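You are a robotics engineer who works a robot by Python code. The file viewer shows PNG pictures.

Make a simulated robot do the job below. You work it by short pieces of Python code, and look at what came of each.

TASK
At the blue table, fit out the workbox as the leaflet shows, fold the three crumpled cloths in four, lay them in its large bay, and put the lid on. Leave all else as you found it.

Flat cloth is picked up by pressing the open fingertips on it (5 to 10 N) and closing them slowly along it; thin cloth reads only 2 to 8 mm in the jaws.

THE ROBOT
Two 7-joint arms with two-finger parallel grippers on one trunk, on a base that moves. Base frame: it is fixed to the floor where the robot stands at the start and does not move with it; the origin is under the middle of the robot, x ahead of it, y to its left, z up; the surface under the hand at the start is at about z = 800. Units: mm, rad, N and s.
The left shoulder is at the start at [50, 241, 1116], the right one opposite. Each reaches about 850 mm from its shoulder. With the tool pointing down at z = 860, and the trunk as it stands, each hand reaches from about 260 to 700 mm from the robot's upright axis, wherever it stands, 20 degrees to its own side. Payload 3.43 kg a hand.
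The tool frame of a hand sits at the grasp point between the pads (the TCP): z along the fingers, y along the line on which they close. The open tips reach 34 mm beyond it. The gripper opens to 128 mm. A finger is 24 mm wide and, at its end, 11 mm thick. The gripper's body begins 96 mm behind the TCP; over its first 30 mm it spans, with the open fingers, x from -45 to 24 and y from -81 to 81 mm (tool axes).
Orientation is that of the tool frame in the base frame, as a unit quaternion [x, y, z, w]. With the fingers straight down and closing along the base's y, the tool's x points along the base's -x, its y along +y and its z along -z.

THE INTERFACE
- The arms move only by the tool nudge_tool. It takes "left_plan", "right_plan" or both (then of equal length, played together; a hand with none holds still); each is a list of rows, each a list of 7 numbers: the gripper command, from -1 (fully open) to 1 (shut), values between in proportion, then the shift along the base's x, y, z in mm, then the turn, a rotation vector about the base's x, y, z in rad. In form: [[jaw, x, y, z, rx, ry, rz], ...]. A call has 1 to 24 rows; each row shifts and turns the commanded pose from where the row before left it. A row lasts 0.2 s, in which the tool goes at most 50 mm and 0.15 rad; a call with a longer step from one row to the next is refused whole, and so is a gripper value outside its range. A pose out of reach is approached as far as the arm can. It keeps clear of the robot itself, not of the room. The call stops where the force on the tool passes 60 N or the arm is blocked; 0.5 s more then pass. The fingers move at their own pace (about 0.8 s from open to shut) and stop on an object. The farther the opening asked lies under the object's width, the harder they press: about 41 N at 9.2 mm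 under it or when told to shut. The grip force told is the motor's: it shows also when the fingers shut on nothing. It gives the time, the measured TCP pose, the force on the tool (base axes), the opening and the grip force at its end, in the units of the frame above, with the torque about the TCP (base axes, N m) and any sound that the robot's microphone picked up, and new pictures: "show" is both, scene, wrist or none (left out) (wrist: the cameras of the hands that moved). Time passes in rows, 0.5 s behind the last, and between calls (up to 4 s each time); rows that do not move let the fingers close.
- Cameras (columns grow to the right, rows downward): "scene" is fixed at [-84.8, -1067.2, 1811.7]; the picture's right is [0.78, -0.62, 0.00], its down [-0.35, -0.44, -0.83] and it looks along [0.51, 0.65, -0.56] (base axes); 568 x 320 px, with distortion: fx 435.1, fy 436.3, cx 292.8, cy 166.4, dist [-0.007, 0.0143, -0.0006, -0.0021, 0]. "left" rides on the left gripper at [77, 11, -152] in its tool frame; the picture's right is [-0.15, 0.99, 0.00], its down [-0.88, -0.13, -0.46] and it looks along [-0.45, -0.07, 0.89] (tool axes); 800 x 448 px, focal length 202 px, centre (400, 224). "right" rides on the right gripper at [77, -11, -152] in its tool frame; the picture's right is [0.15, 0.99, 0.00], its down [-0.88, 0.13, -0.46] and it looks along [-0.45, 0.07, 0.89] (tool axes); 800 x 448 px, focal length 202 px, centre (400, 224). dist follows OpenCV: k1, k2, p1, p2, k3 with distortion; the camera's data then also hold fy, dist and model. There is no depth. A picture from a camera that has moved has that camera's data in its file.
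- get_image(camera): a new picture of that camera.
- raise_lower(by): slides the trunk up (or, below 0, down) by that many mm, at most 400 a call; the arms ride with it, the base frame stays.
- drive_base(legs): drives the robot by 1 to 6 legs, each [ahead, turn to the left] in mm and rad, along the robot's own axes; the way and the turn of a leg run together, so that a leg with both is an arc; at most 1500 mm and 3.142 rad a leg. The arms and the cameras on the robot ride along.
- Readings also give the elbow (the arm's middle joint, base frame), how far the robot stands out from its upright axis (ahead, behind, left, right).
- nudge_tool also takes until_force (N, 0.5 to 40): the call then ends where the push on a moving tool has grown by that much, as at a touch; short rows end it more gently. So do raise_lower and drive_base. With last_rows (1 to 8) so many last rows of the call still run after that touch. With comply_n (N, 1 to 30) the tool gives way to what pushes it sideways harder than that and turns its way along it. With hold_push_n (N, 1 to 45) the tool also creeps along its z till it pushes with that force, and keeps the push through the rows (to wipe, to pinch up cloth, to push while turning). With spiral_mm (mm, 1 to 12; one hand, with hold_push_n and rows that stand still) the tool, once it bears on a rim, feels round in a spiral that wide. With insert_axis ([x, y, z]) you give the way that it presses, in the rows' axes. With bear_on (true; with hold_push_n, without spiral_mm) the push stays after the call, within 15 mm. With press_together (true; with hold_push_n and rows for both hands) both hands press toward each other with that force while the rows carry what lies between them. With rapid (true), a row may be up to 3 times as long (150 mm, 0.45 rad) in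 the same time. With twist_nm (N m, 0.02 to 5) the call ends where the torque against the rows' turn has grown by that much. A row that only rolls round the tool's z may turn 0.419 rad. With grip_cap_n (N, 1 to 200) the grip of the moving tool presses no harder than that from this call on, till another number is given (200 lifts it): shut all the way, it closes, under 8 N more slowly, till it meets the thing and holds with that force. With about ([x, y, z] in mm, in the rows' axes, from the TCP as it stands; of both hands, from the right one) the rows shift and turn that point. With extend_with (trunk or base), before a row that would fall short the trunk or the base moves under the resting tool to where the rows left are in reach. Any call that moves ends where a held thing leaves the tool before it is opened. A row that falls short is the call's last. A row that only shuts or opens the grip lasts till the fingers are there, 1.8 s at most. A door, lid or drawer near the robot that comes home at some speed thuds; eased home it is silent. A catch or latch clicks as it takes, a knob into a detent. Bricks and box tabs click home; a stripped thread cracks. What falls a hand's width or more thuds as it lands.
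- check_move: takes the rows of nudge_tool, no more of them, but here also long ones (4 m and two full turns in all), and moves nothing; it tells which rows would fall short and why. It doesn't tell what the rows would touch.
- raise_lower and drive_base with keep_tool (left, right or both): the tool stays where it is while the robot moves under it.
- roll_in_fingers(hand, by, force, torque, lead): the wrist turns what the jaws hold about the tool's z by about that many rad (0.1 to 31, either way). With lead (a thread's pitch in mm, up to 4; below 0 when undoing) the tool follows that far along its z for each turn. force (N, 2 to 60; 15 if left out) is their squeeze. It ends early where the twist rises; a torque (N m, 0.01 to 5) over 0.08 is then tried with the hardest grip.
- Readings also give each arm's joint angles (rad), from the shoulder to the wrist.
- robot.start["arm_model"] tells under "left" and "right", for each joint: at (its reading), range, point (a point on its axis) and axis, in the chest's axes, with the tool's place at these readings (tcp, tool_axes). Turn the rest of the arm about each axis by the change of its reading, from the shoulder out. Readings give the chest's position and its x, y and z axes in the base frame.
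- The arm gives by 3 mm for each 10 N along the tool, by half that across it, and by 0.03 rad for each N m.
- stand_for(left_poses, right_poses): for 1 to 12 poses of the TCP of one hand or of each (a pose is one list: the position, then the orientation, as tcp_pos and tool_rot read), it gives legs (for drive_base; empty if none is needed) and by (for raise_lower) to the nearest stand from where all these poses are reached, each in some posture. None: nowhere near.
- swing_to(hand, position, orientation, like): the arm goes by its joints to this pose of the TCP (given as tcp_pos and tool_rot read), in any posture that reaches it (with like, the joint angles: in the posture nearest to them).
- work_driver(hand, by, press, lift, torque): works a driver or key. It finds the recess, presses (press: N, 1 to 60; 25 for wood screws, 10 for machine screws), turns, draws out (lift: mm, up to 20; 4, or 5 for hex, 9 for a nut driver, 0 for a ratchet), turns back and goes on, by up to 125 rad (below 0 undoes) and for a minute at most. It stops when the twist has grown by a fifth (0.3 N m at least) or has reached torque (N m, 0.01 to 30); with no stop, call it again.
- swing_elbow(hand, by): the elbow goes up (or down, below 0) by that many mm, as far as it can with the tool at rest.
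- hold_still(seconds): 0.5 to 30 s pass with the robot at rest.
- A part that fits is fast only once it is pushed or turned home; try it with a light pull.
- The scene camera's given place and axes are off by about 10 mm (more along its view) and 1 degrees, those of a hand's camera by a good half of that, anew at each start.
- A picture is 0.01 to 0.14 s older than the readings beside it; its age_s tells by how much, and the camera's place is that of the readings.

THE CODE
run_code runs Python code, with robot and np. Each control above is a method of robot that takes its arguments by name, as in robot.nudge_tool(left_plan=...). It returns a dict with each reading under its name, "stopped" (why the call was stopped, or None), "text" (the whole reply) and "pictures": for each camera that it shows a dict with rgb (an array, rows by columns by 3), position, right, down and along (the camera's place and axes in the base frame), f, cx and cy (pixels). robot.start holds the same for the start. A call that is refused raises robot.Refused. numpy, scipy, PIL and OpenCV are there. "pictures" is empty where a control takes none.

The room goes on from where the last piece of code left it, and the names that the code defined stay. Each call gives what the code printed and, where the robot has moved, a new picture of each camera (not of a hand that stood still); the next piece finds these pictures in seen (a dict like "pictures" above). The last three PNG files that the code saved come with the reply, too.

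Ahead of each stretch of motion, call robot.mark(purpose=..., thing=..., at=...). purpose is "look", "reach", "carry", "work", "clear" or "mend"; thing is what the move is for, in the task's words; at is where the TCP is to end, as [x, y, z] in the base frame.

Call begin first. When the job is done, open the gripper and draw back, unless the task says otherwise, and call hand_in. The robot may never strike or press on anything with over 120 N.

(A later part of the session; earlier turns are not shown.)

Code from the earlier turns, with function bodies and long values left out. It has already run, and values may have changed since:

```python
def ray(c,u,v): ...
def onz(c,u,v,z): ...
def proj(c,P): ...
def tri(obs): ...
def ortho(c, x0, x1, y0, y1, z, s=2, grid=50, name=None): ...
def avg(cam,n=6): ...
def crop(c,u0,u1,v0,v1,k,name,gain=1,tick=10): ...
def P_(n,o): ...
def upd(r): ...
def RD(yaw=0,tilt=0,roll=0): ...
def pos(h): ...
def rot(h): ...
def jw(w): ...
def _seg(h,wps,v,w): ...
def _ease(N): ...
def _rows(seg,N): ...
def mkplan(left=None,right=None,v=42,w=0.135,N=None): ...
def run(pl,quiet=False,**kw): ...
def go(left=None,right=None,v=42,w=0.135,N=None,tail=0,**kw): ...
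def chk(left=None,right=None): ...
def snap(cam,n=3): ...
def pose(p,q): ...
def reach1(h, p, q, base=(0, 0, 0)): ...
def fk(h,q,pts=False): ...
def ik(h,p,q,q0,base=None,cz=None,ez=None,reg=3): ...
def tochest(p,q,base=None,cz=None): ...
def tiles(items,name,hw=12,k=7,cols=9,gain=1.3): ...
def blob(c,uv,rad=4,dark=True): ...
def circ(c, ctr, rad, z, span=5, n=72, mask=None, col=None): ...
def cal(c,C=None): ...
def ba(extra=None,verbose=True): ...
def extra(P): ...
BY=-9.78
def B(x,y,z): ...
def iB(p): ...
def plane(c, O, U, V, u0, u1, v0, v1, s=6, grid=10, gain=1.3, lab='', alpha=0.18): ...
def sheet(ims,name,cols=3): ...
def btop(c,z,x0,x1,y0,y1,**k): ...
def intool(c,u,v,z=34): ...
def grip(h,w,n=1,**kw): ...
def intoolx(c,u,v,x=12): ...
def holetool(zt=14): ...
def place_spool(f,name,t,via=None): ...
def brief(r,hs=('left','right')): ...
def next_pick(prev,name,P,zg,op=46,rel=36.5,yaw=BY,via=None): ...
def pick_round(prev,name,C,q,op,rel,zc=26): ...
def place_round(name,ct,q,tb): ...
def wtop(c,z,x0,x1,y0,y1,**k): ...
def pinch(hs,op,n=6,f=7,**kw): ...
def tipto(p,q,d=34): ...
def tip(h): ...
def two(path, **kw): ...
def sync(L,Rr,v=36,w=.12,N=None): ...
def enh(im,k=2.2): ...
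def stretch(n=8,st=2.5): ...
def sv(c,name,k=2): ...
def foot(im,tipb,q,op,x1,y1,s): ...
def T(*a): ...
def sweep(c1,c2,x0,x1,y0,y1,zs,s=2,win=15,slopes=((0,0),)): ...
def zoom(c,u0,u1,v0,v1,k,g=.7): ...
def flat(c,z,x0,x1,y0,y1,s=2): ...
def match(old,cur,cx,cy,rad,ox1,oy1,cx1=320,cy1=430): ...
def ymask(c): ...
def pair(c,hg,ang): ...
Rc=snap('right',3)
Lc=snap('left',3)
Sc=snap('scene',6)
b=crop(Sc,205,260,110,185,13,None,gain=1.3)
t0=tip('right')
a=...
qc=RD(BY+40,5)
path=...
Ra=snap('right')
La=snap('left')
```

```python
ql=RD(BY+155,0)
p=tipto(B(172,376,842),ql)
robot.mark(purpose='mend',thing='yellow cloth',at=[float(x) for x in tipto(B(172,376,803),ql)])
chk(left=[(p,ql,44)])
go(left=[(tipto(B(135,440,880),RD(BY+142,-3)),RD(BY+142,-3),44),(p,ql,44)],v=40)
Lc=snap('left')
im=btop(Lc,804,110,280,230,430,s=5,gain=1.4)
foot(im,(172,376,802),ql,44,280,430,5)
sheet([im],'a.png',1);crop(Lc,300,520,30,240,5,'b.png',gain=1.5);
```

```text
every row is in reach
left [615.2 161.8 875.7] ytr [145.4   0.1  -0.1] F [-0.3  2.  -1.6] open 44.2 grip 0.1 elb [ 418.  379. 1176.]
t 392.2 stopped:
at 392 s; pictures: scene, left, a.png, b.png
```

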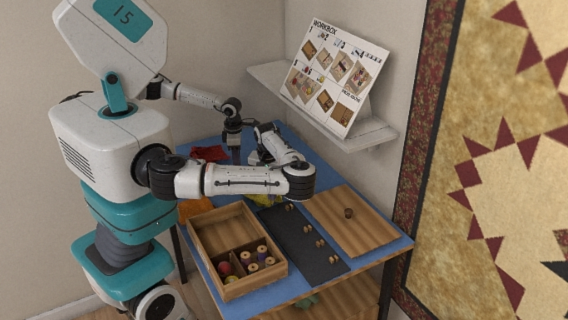

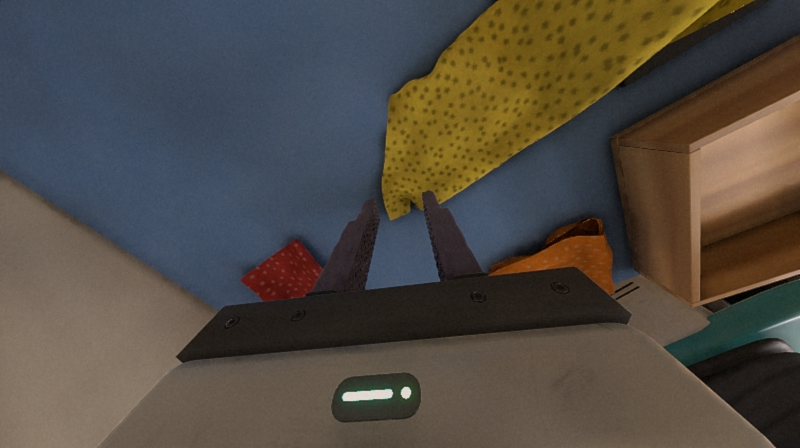

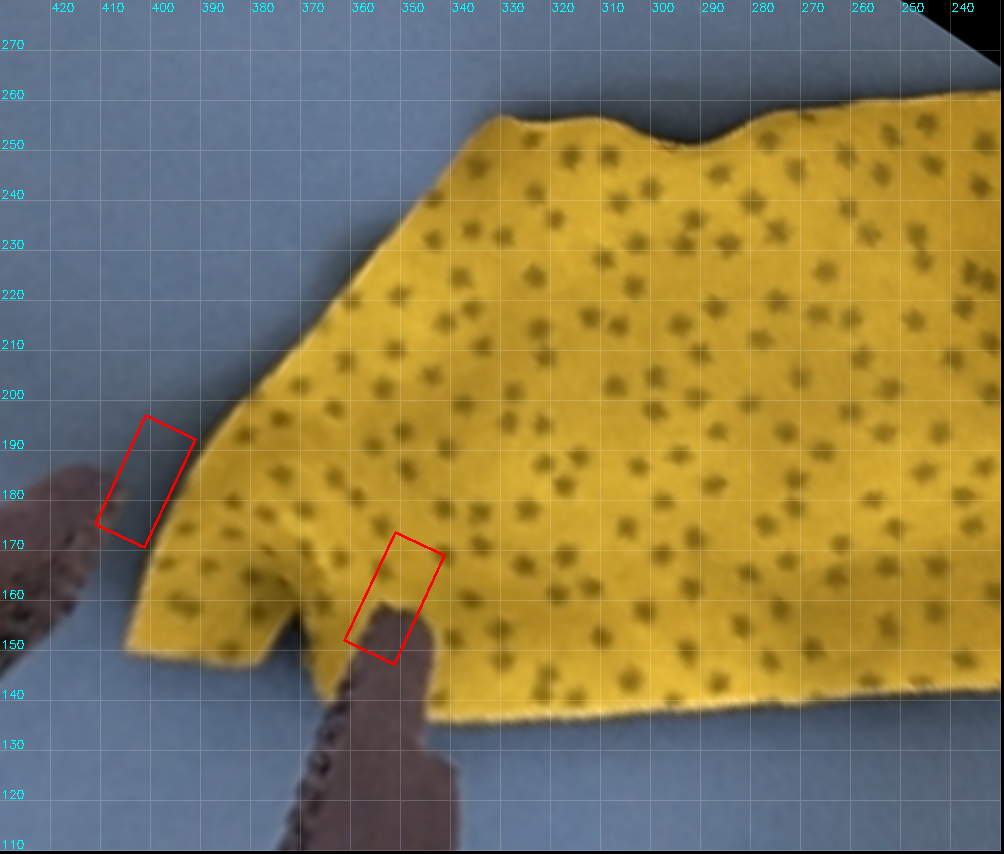

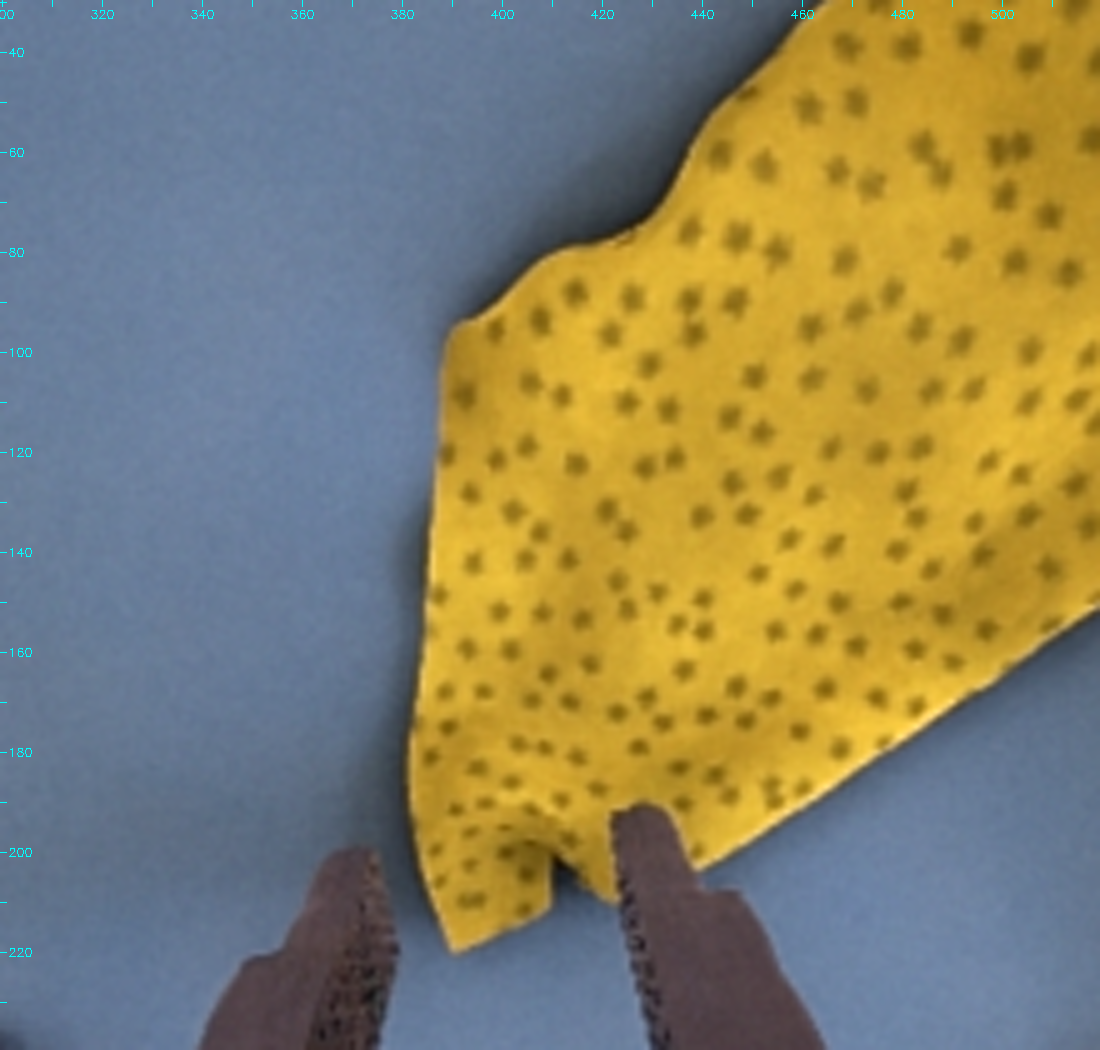

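```python
ql=RD(BY+150,0)
p=tipto(B(176,366,805),ql)
go(left=[(p+[0,0,16],ql,42),(p,ql,42)],v=22)
r=pinch(['left'],42,n=6,f=8.5)
print(iB(tip('left')),np.linalg.norm(tip('left')-tip('right')))
```

```text
left [617.4 150.6 839.1] ytr [140.1  -0.3   0. ] F [ 1.5  1.5 -2.1] open 41.2 grip 0.1 elb [ 421.  365. 1156.]
t 393.1 stopped:  
left [619.2 150.  835.5] ytr [140.3  -0.3  -0.1] F [-0.2 -0.4  8.6] open 1.7 grip 32.3 elb [ 422.  362. 1154.]
t 396.7 stopped:  
[178.  365.1 801.5] 279.02606082168853
at 397 s; pictures: scene, left
```

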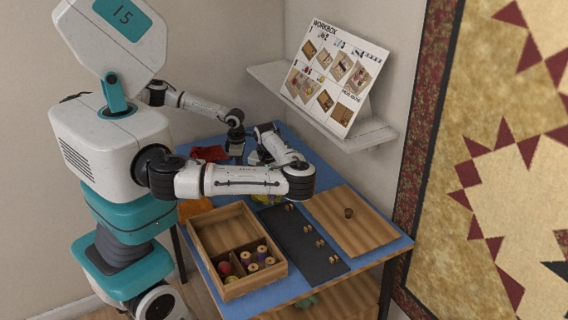

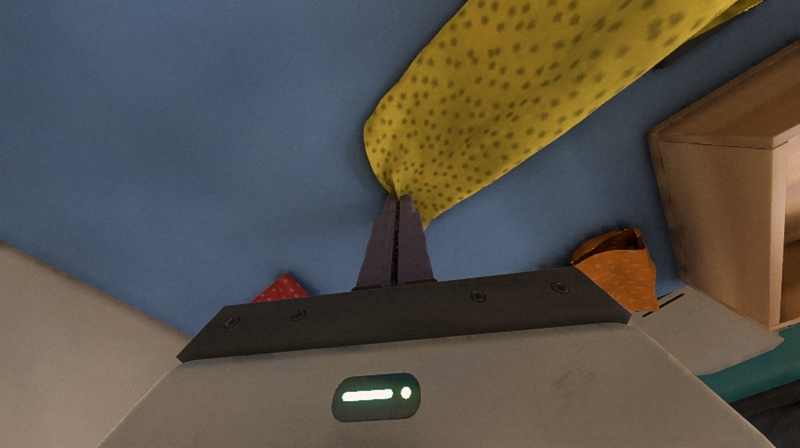

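```python
qr=RD(BY+42,0);ql=RD(BY+140,0)
L=[(tipto(B(195,425,900),ql),ql,0),(tipto(B(225,498,1020),ql),ql,0)]
Rr=[(tipto(B(200,140,935),qr),qr,0),(tipto(B(232,198,1020),qr),qr,0)]
chk(left=L,right=Rr)
robot.mark(purpose='mend',thing='yellow cloth',at=[float(x) for x in L[-1][0]])
run(sync(L,Rr,v=38))
stretch(n=5,st=2.5)
for i in range(4): robot.get_image(camera='scene')
Rc=snap('right',2);Lc=snap('left',2);Sc=snap('scene',3)
sv(Rc,'r.png');sv(Lc,'l.png');crop(Sc,180,330,80,220,8,'s.png',gain=1.2);
```

```text
every row is in reach
left [ 686.3  273.5 1048.2] ytr [129.9   0.1   0.3] F [ 0.2 -0.6 -2.2] open 1.7 grip 31.9 elb [ 412.  390. 1254.]
right [ 644.5  -23.2 1053.9] ytr [32.   0.1  0.1] F [-0.1  0.6 -0.5] open 2.0 grip 12.4 elb [ 508. -288. 1246.]
t 399.0 stopped:  
left [ 688.5  284.4 1047.9] ytr [129.8  -0.2   0.5] F [-0.9 -0.8 -2.9] open 1.7 grip 31.9 elb [ 410.  393. 1253.]
right [ 643.1  -34.5 1053.8] ytr [32.2  0.5  0.5] F [ 0.8  4.1 -0.2] open 2.0 grip 12.6 elb [ 505. -301. 1244.]
t 401.0 stopped: stopped in row 5 (right hand): the force on the tool changed by as much as was asked; the commanded pose now l 
[ 223.2  509.  1013.9] [ 232.7  187.8 1019.8] 321.450910897361
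at 401 s; pictures: scene, right, left, r.png, l.png, s.png
```

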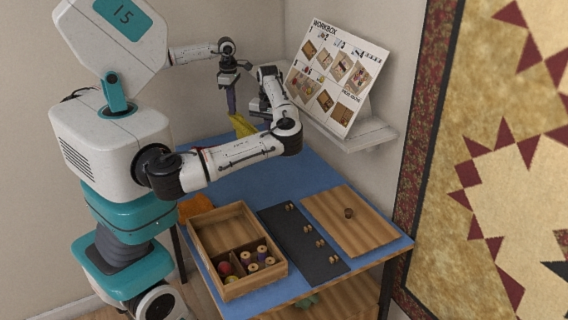

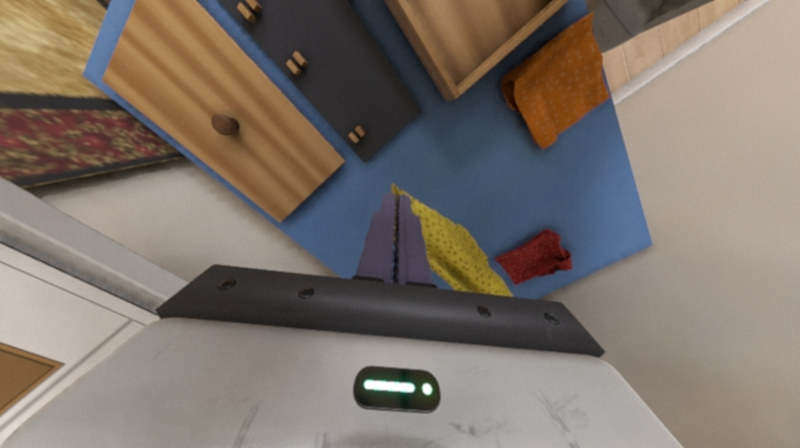

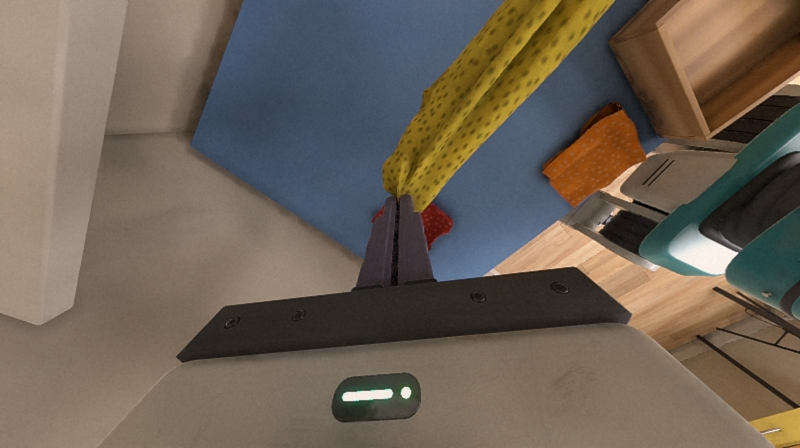

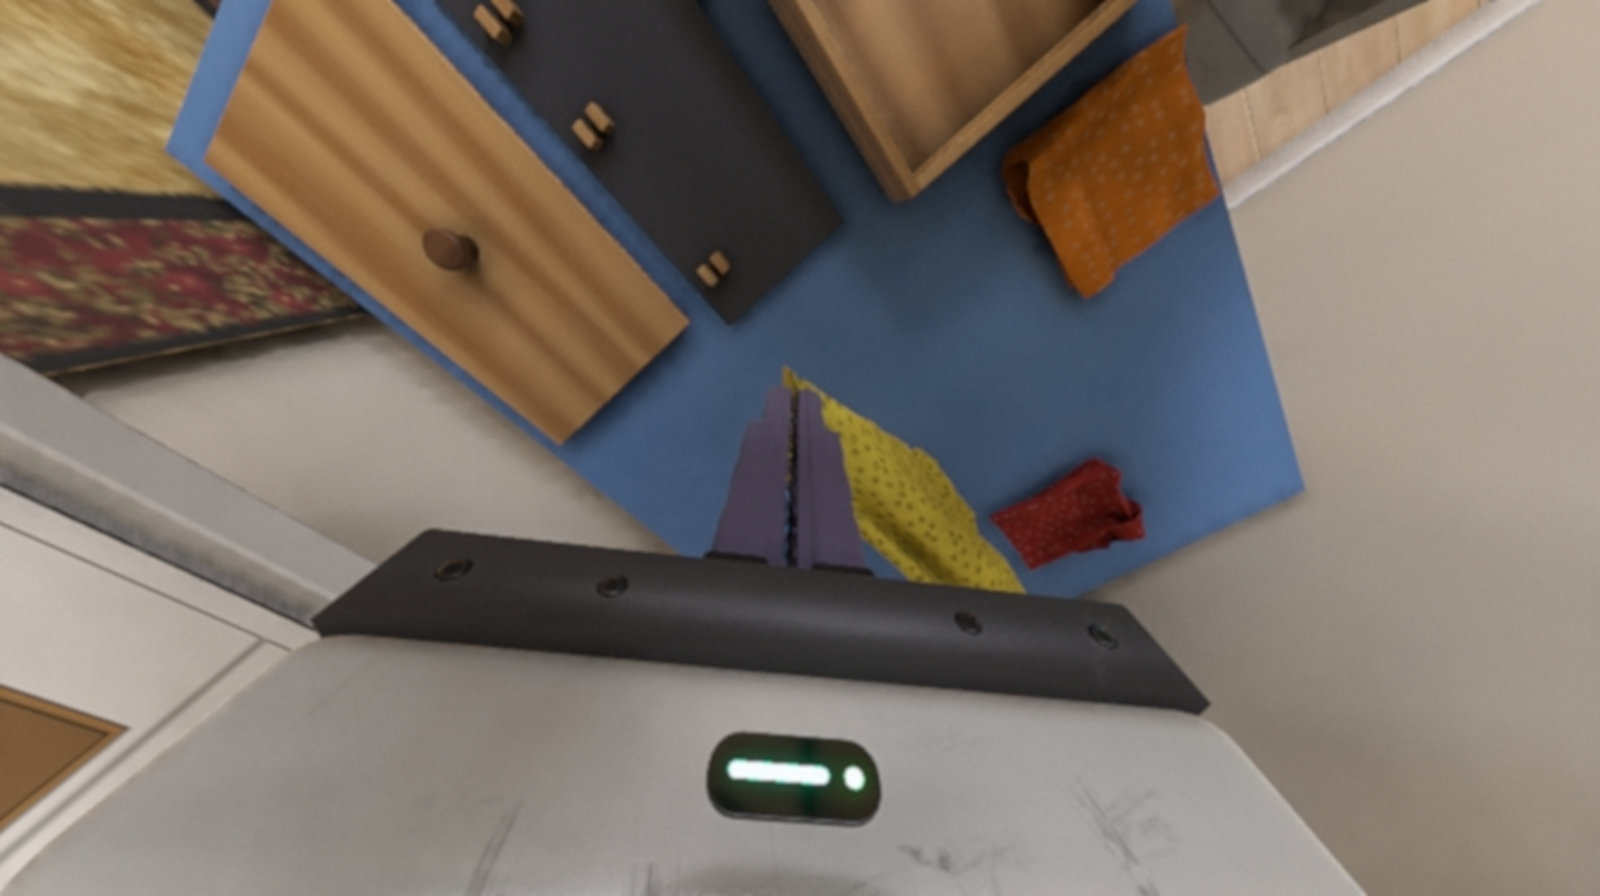

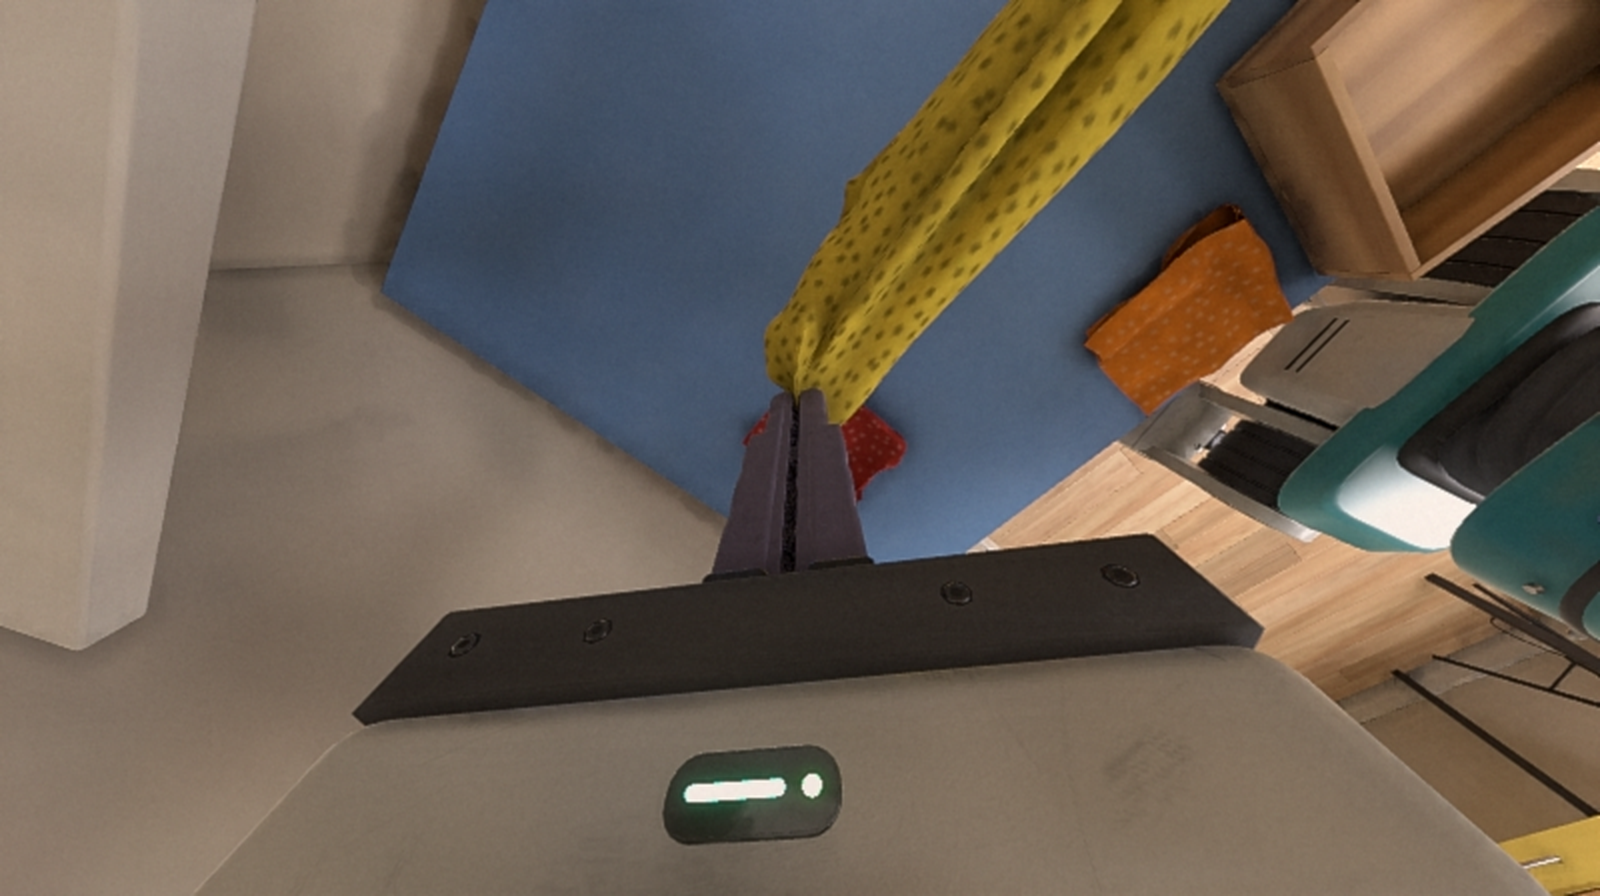

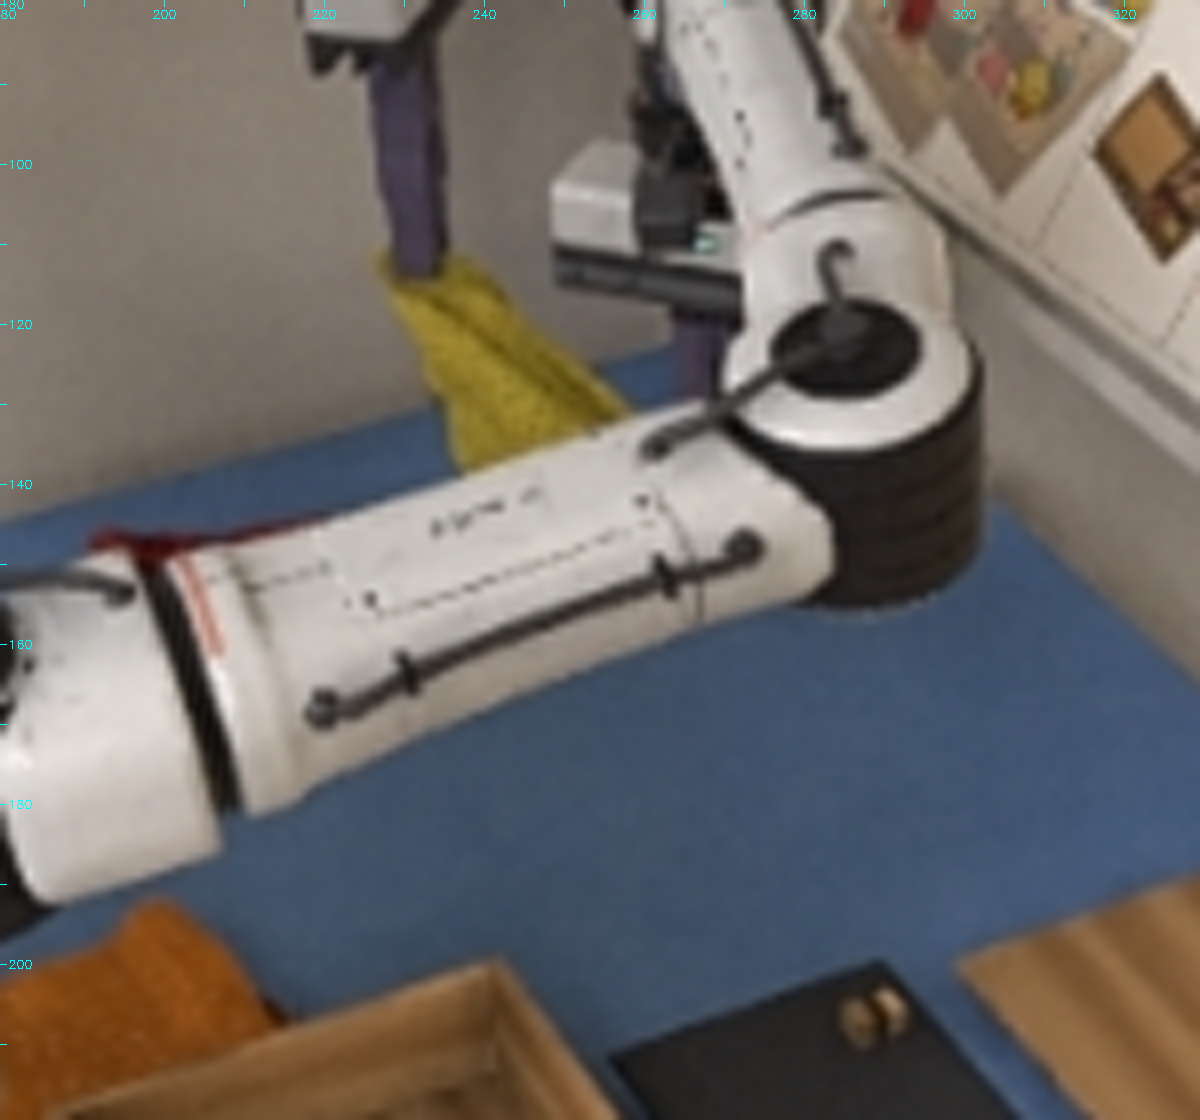

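```python
def pair2(c,hg,ang,ql,qr):
    d=np.array([np.cos(np.radians(ang)),np.sin(np.radians(ang)),0])*hg
    return (tipto(B(*(np.array(c)+d)),ql),ql),(tipto(B(*(np.array(c)-d)),qr),qr)
pp=[pair2(c,158,92,ql,qr) for c in((250,350,990),(238,351,968),(195,352,940),(80,353,842))]
L=[p[0] for p in pp];Rr=[p[1] for p in pp]
chk(left=L,right=Rr)
robot.mark(purpose='mend',thing='yellow cloth',at=[float(x) for x in L[-1][0]])
run(sync(L,Rr,v=30))
Rd=snap('right',2);Ld=snap('left',3);Sd=snap('scene',3)
sheet([btop(Ld,803,10,300,190,530,s=2.7,gain=1.4),btop(Rd,803,10,300,190,530,s=2.7,gain=1.4)],'a.png',2)
sv(Ld,'l.png');crop(Sd,180,330,110,230,8,'s.png',gain=1.2);
```

```text
every row is in reach
left [542.6 311.7 876.5] ytr [130.3   0.2  -0.2] F [ 0.9 -1.2 -0.7] open 1.7 grip 32.1 elb [ 320.  501. 1181.]
right [499.5  -2.1 875.3] ytr [32.  -0.4 -0.2] F [-0.3  2.2  0.1] open 2.0 grip 12.1 elb [ 502. -298. 1152.]
t 403.7 stopped:
at 404 s; pictures: scene, right, left, a.png, l.png, s.png
```

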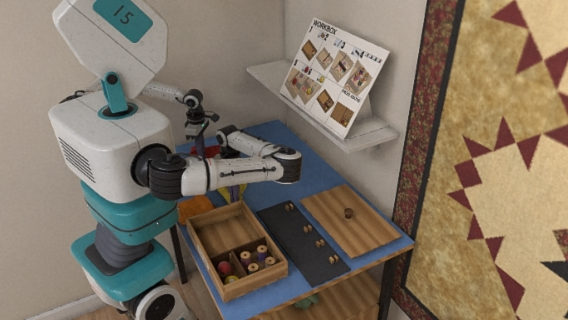

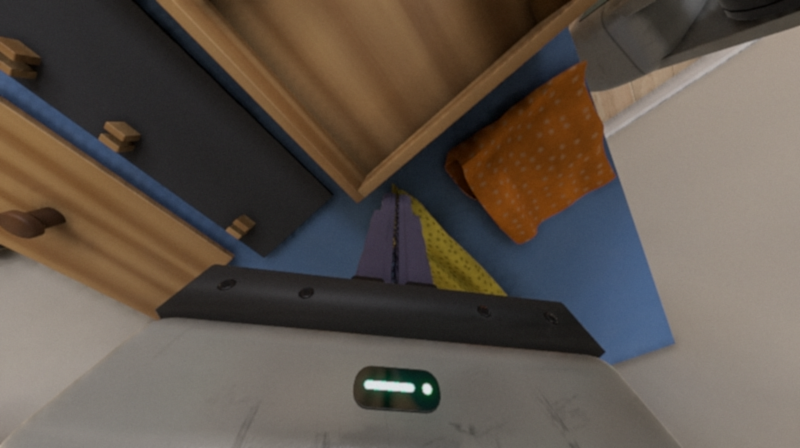

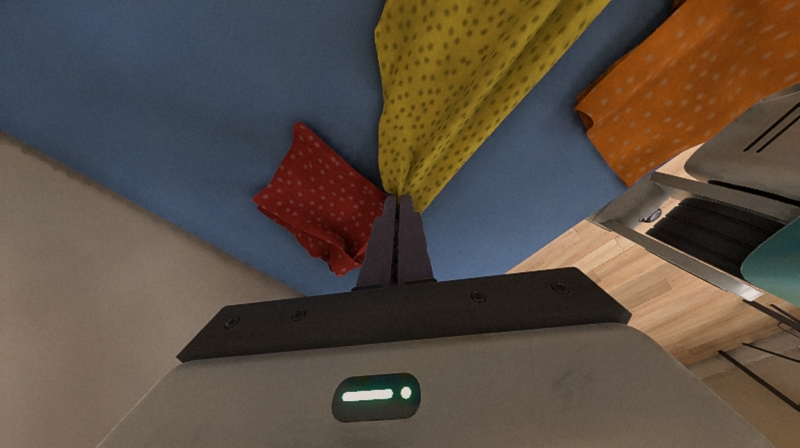

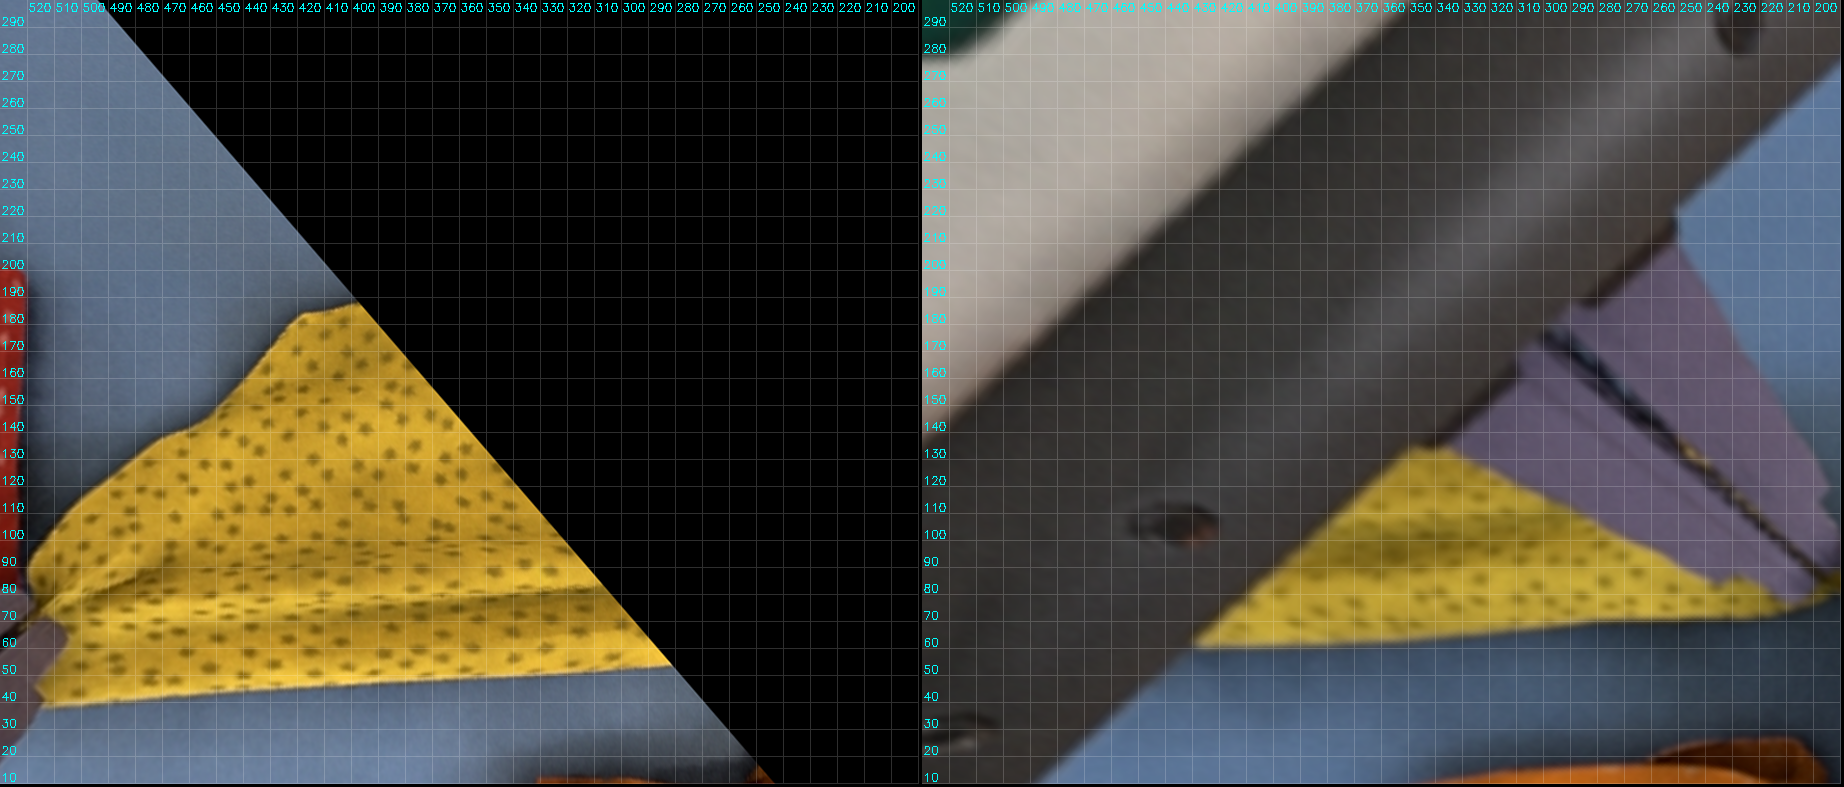

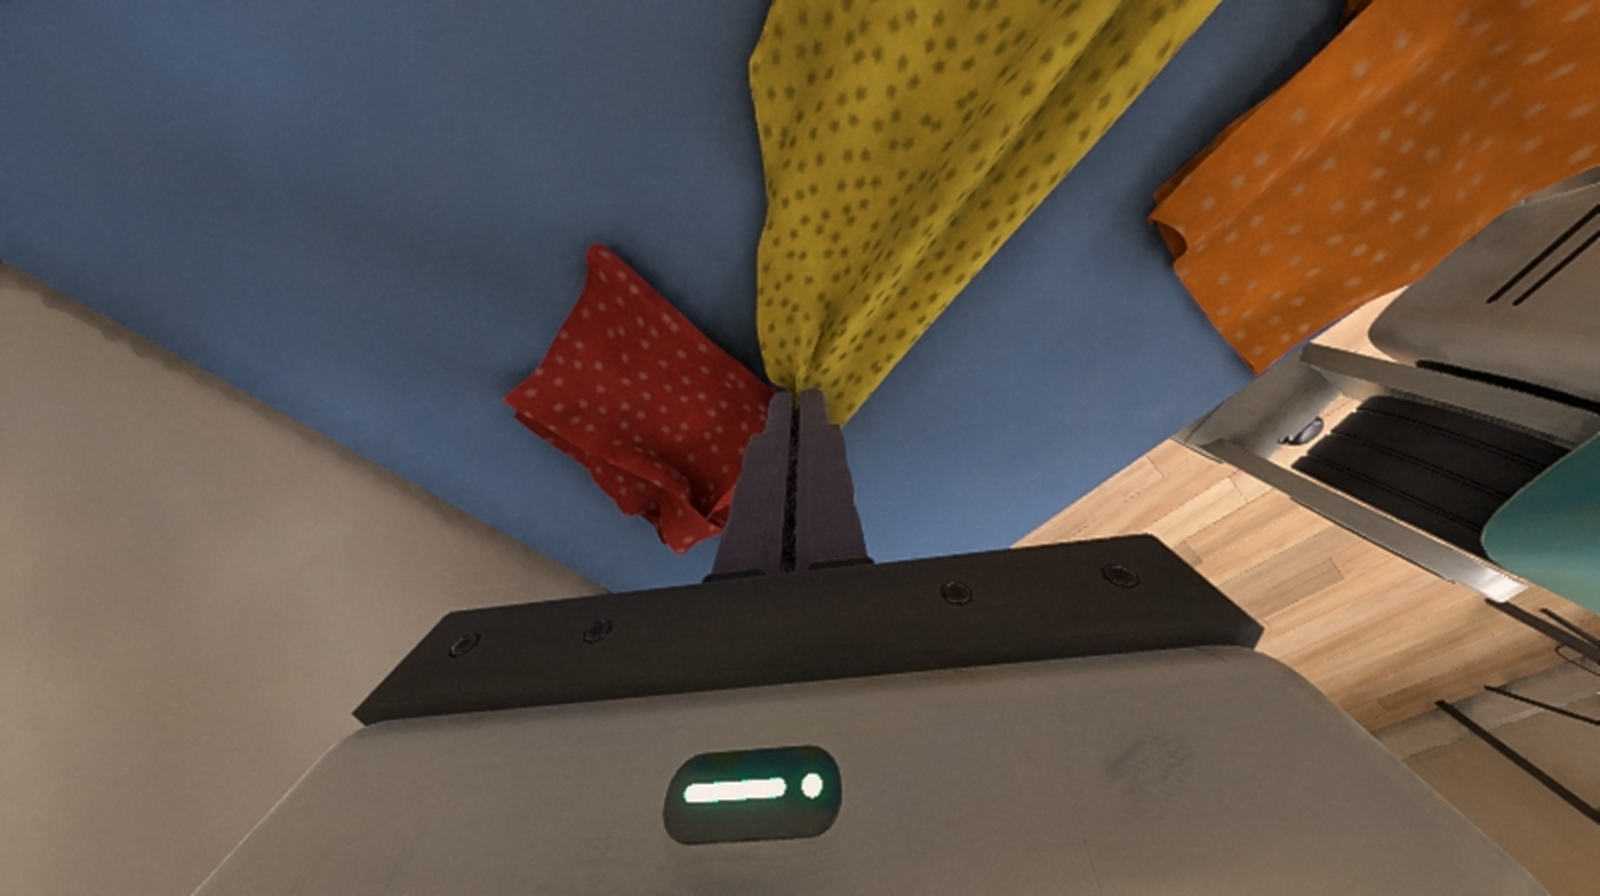

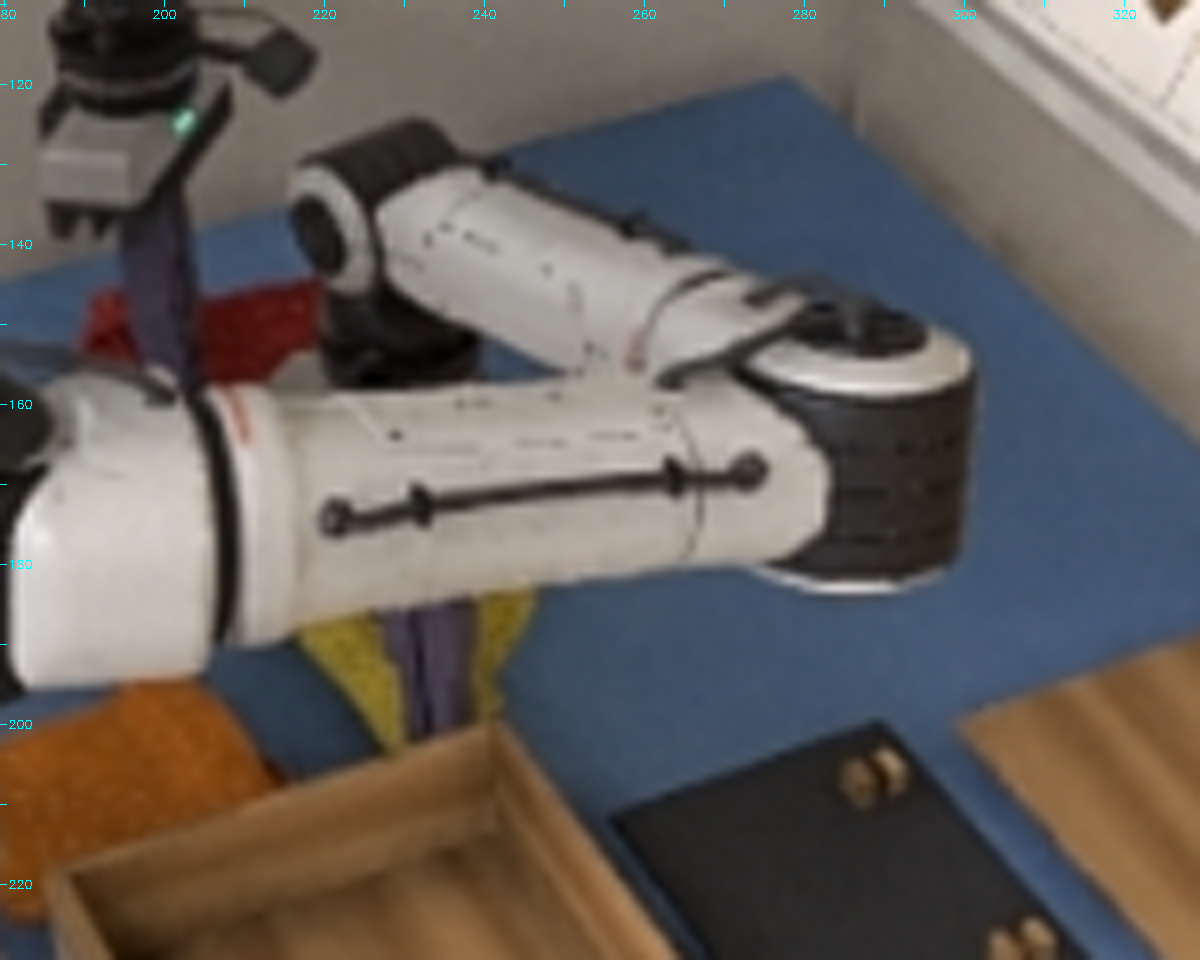

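```python
robot.mark(purpose='mend',thing='yellow cloth',at=[float(x) for x in tipto(B(180,365,803),ql)])
grip('left',40,n=1,quiet=True)
ql2=RD(BY+75,0)
path=[(tipto(B(80,505,890),ql),ql,44),(tipto(B(135,450,885),RD(BY+108)),RD(BY+108),44),(tipto(B(180,412,862),ql2),ql2,44)]
chk(left=path)
go(left=path,v=40)
Lc=snap('left',4)
sheet([btop(Lc,804,30,260,230,500,s=4,gain=1.4)],'a.png',1);crop(Lc,320,520,40,220,6,'b.png',gain=1.5);
```

```text
every row is in reach
left [629.2 194.1 896.1] ytr [65.3  0.2  0.1] F [ 1.5  1.9 -1. ] open 43.9 grip 0.0 elb [ 412.  394. 1183.]
t 407.5 stopped:
at 408 s; pictures: scene, left, a.png, b.png
```

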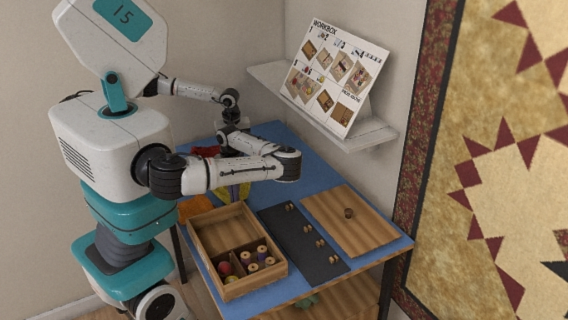

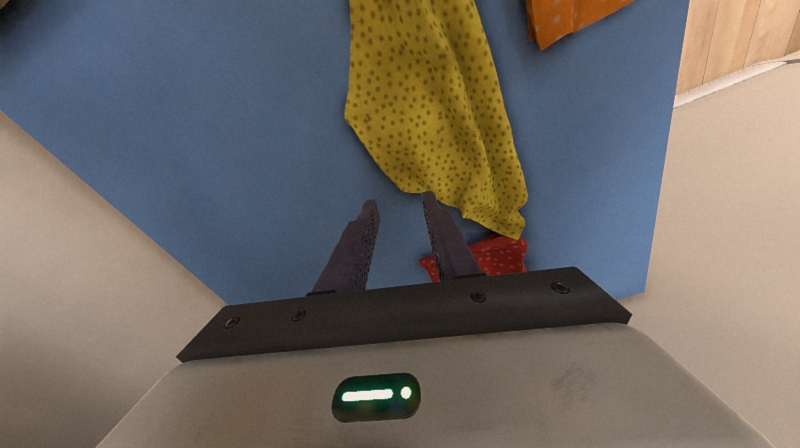

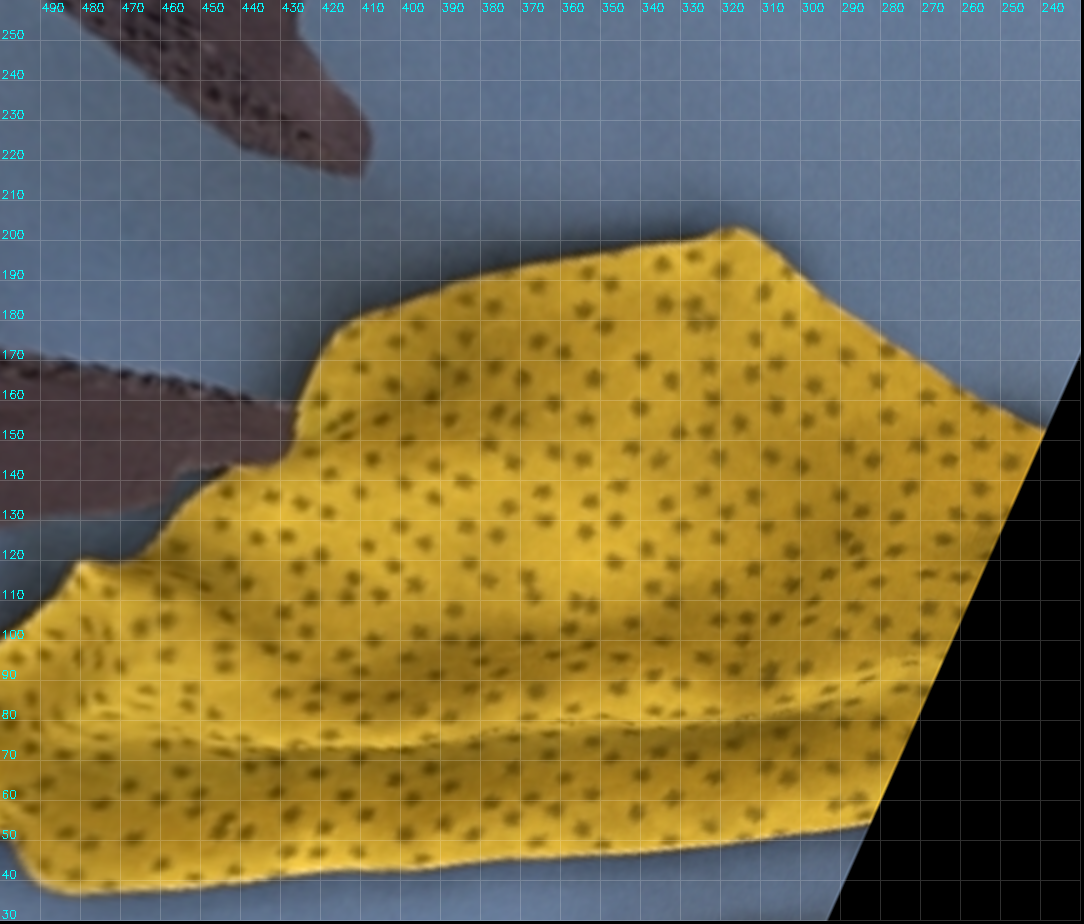

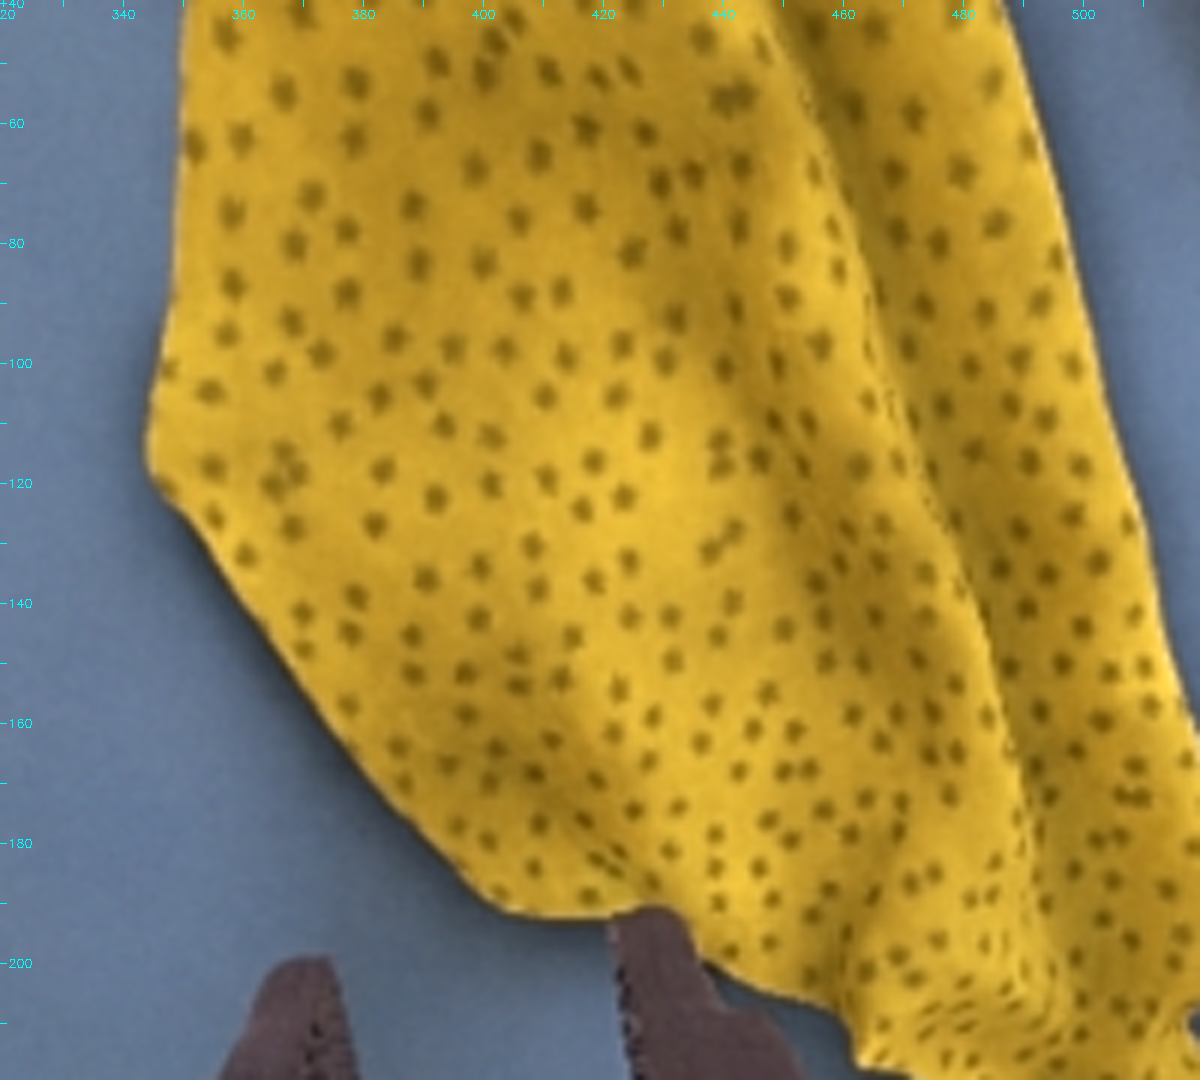

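```python
im=btop(Lc,808,10,160,420,580,s=5.5,gain=1.5)
foot(im,(78,482,802),RD(BY+140),38,160,580,5.5)
sheet([im],'a.png',1)
```

```text
at 408 s; pictures: a.png
```

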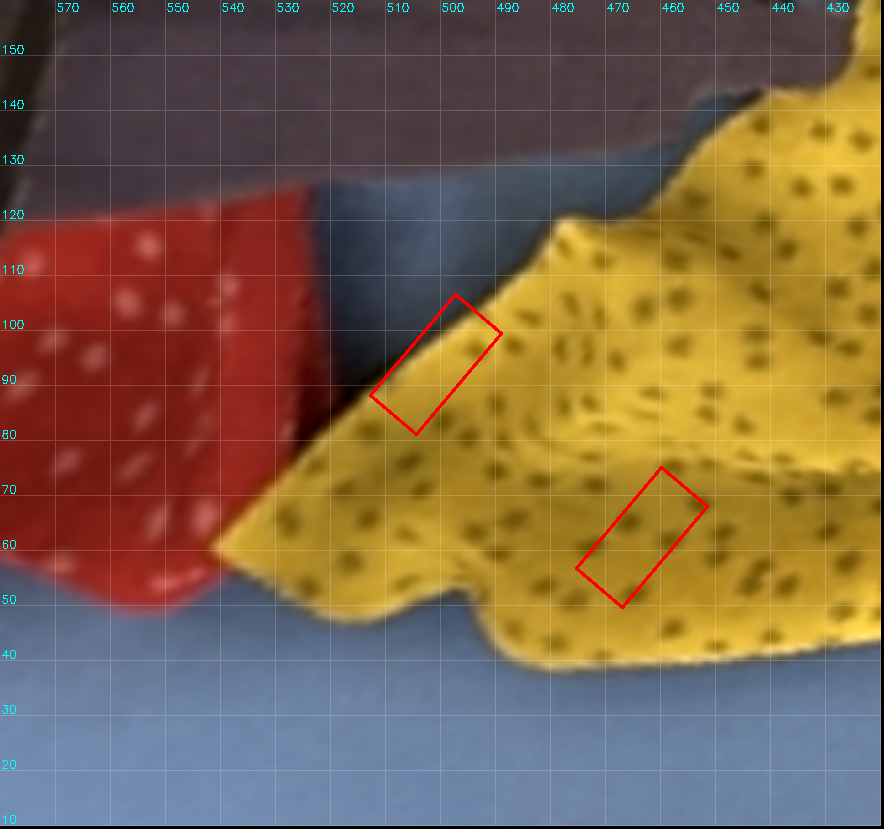

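```python
ql=RD(BY+135,0)
p=tipto(B(82,479,805),ql)
robot.mark(purpose='mend',thing='yellow cloth',at=[float(x) for x in p])
go(left=[(tipto(B(100,467,858),RD(BY+125)),RD(BY+125),38),(p+[0,0,28],ql,38),(p,ql,38)],v=36)
r=pinch(['left'],38,n=6,f=8.5)
print(iB(tip('left')),np.linalg.norm(tip('left')-tip('right')))
```

```text
left [543.8 279.8 839. ] ytr [124.9   0.1  -0.1] F [ 0.8  2.1 -1.4] open 38.0 grip 0.0 elb [ 340.  482. 1164.]
t 410.1 stopped:  
left [544.2 278.9 835.4] ytr [125.1  -0.2  -0.4] F [-0.3  0.8  8.4] open 2.0 grip 11.0 elb [ 340.  481. 1161.]
t 422.9 stopped:  
[ 82.2 479.5 801.4] 288.46828748057095
at 423 s; pictures: scene, left
```

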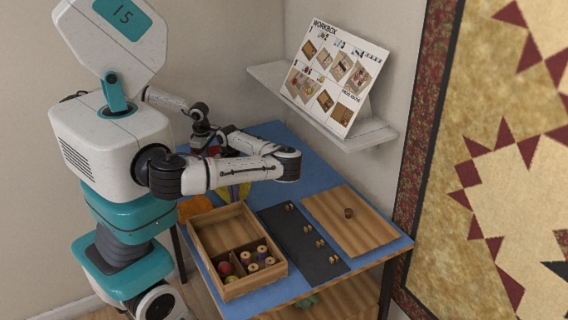

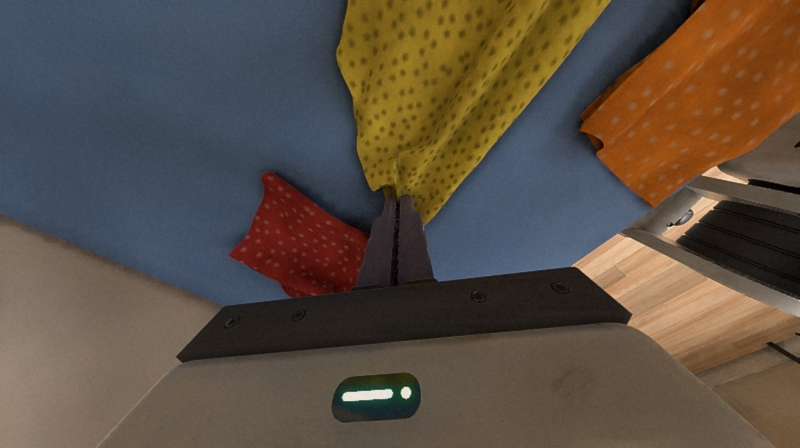

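```python
qr=RD(BY+60,0);ql=RD(BY+150,0)
pp=[pair2((90,338,900),143,90,RD(BY+138),RD(BY+45)),pair2((140,338,1025),144,90,RD(BY+145),RD(BY+54)),pair2((248,335,1045),144,91,ql,qr)]
L=[p[0] for p in pp];Rr=[p[1] for p in pp]
chk(left=L,right=Rr)
robot.mark(purpose='mend',thing='yellow cloth',at=[float(x) for x in L[-1][0]])
run(sync(L,Rr,v=36))
for i in range(6): robot.get_image(camera='scene')
Rc=snap('right',2);Lc=snap('left',2);Sc=snap('scene',3)
sv(Rc,'r.png');sv(Lc,'l.png');crop(Sc,200,330,80,200,8,'s.png',gain=1.2);
```

```text
every row is in reach
left [ 705.2  251.8 1074.6] ytr [140.1   0.1   0.1] F [-0.9  1.1 -1.2] open 2.0 grip 10.7 elb [ 426.  351. 1264.]
right [ 661.9  -33.9 1078.7] ytr [50.1  0.1 -0. ] F [-0.9  0.7  0.6] open 2.0 grip 12.1 elb [ 508. -285. 1251.]
t 425.8 stopped:
at 427 s; pictures: scene, right, left, r.png, l.png, s.png
```

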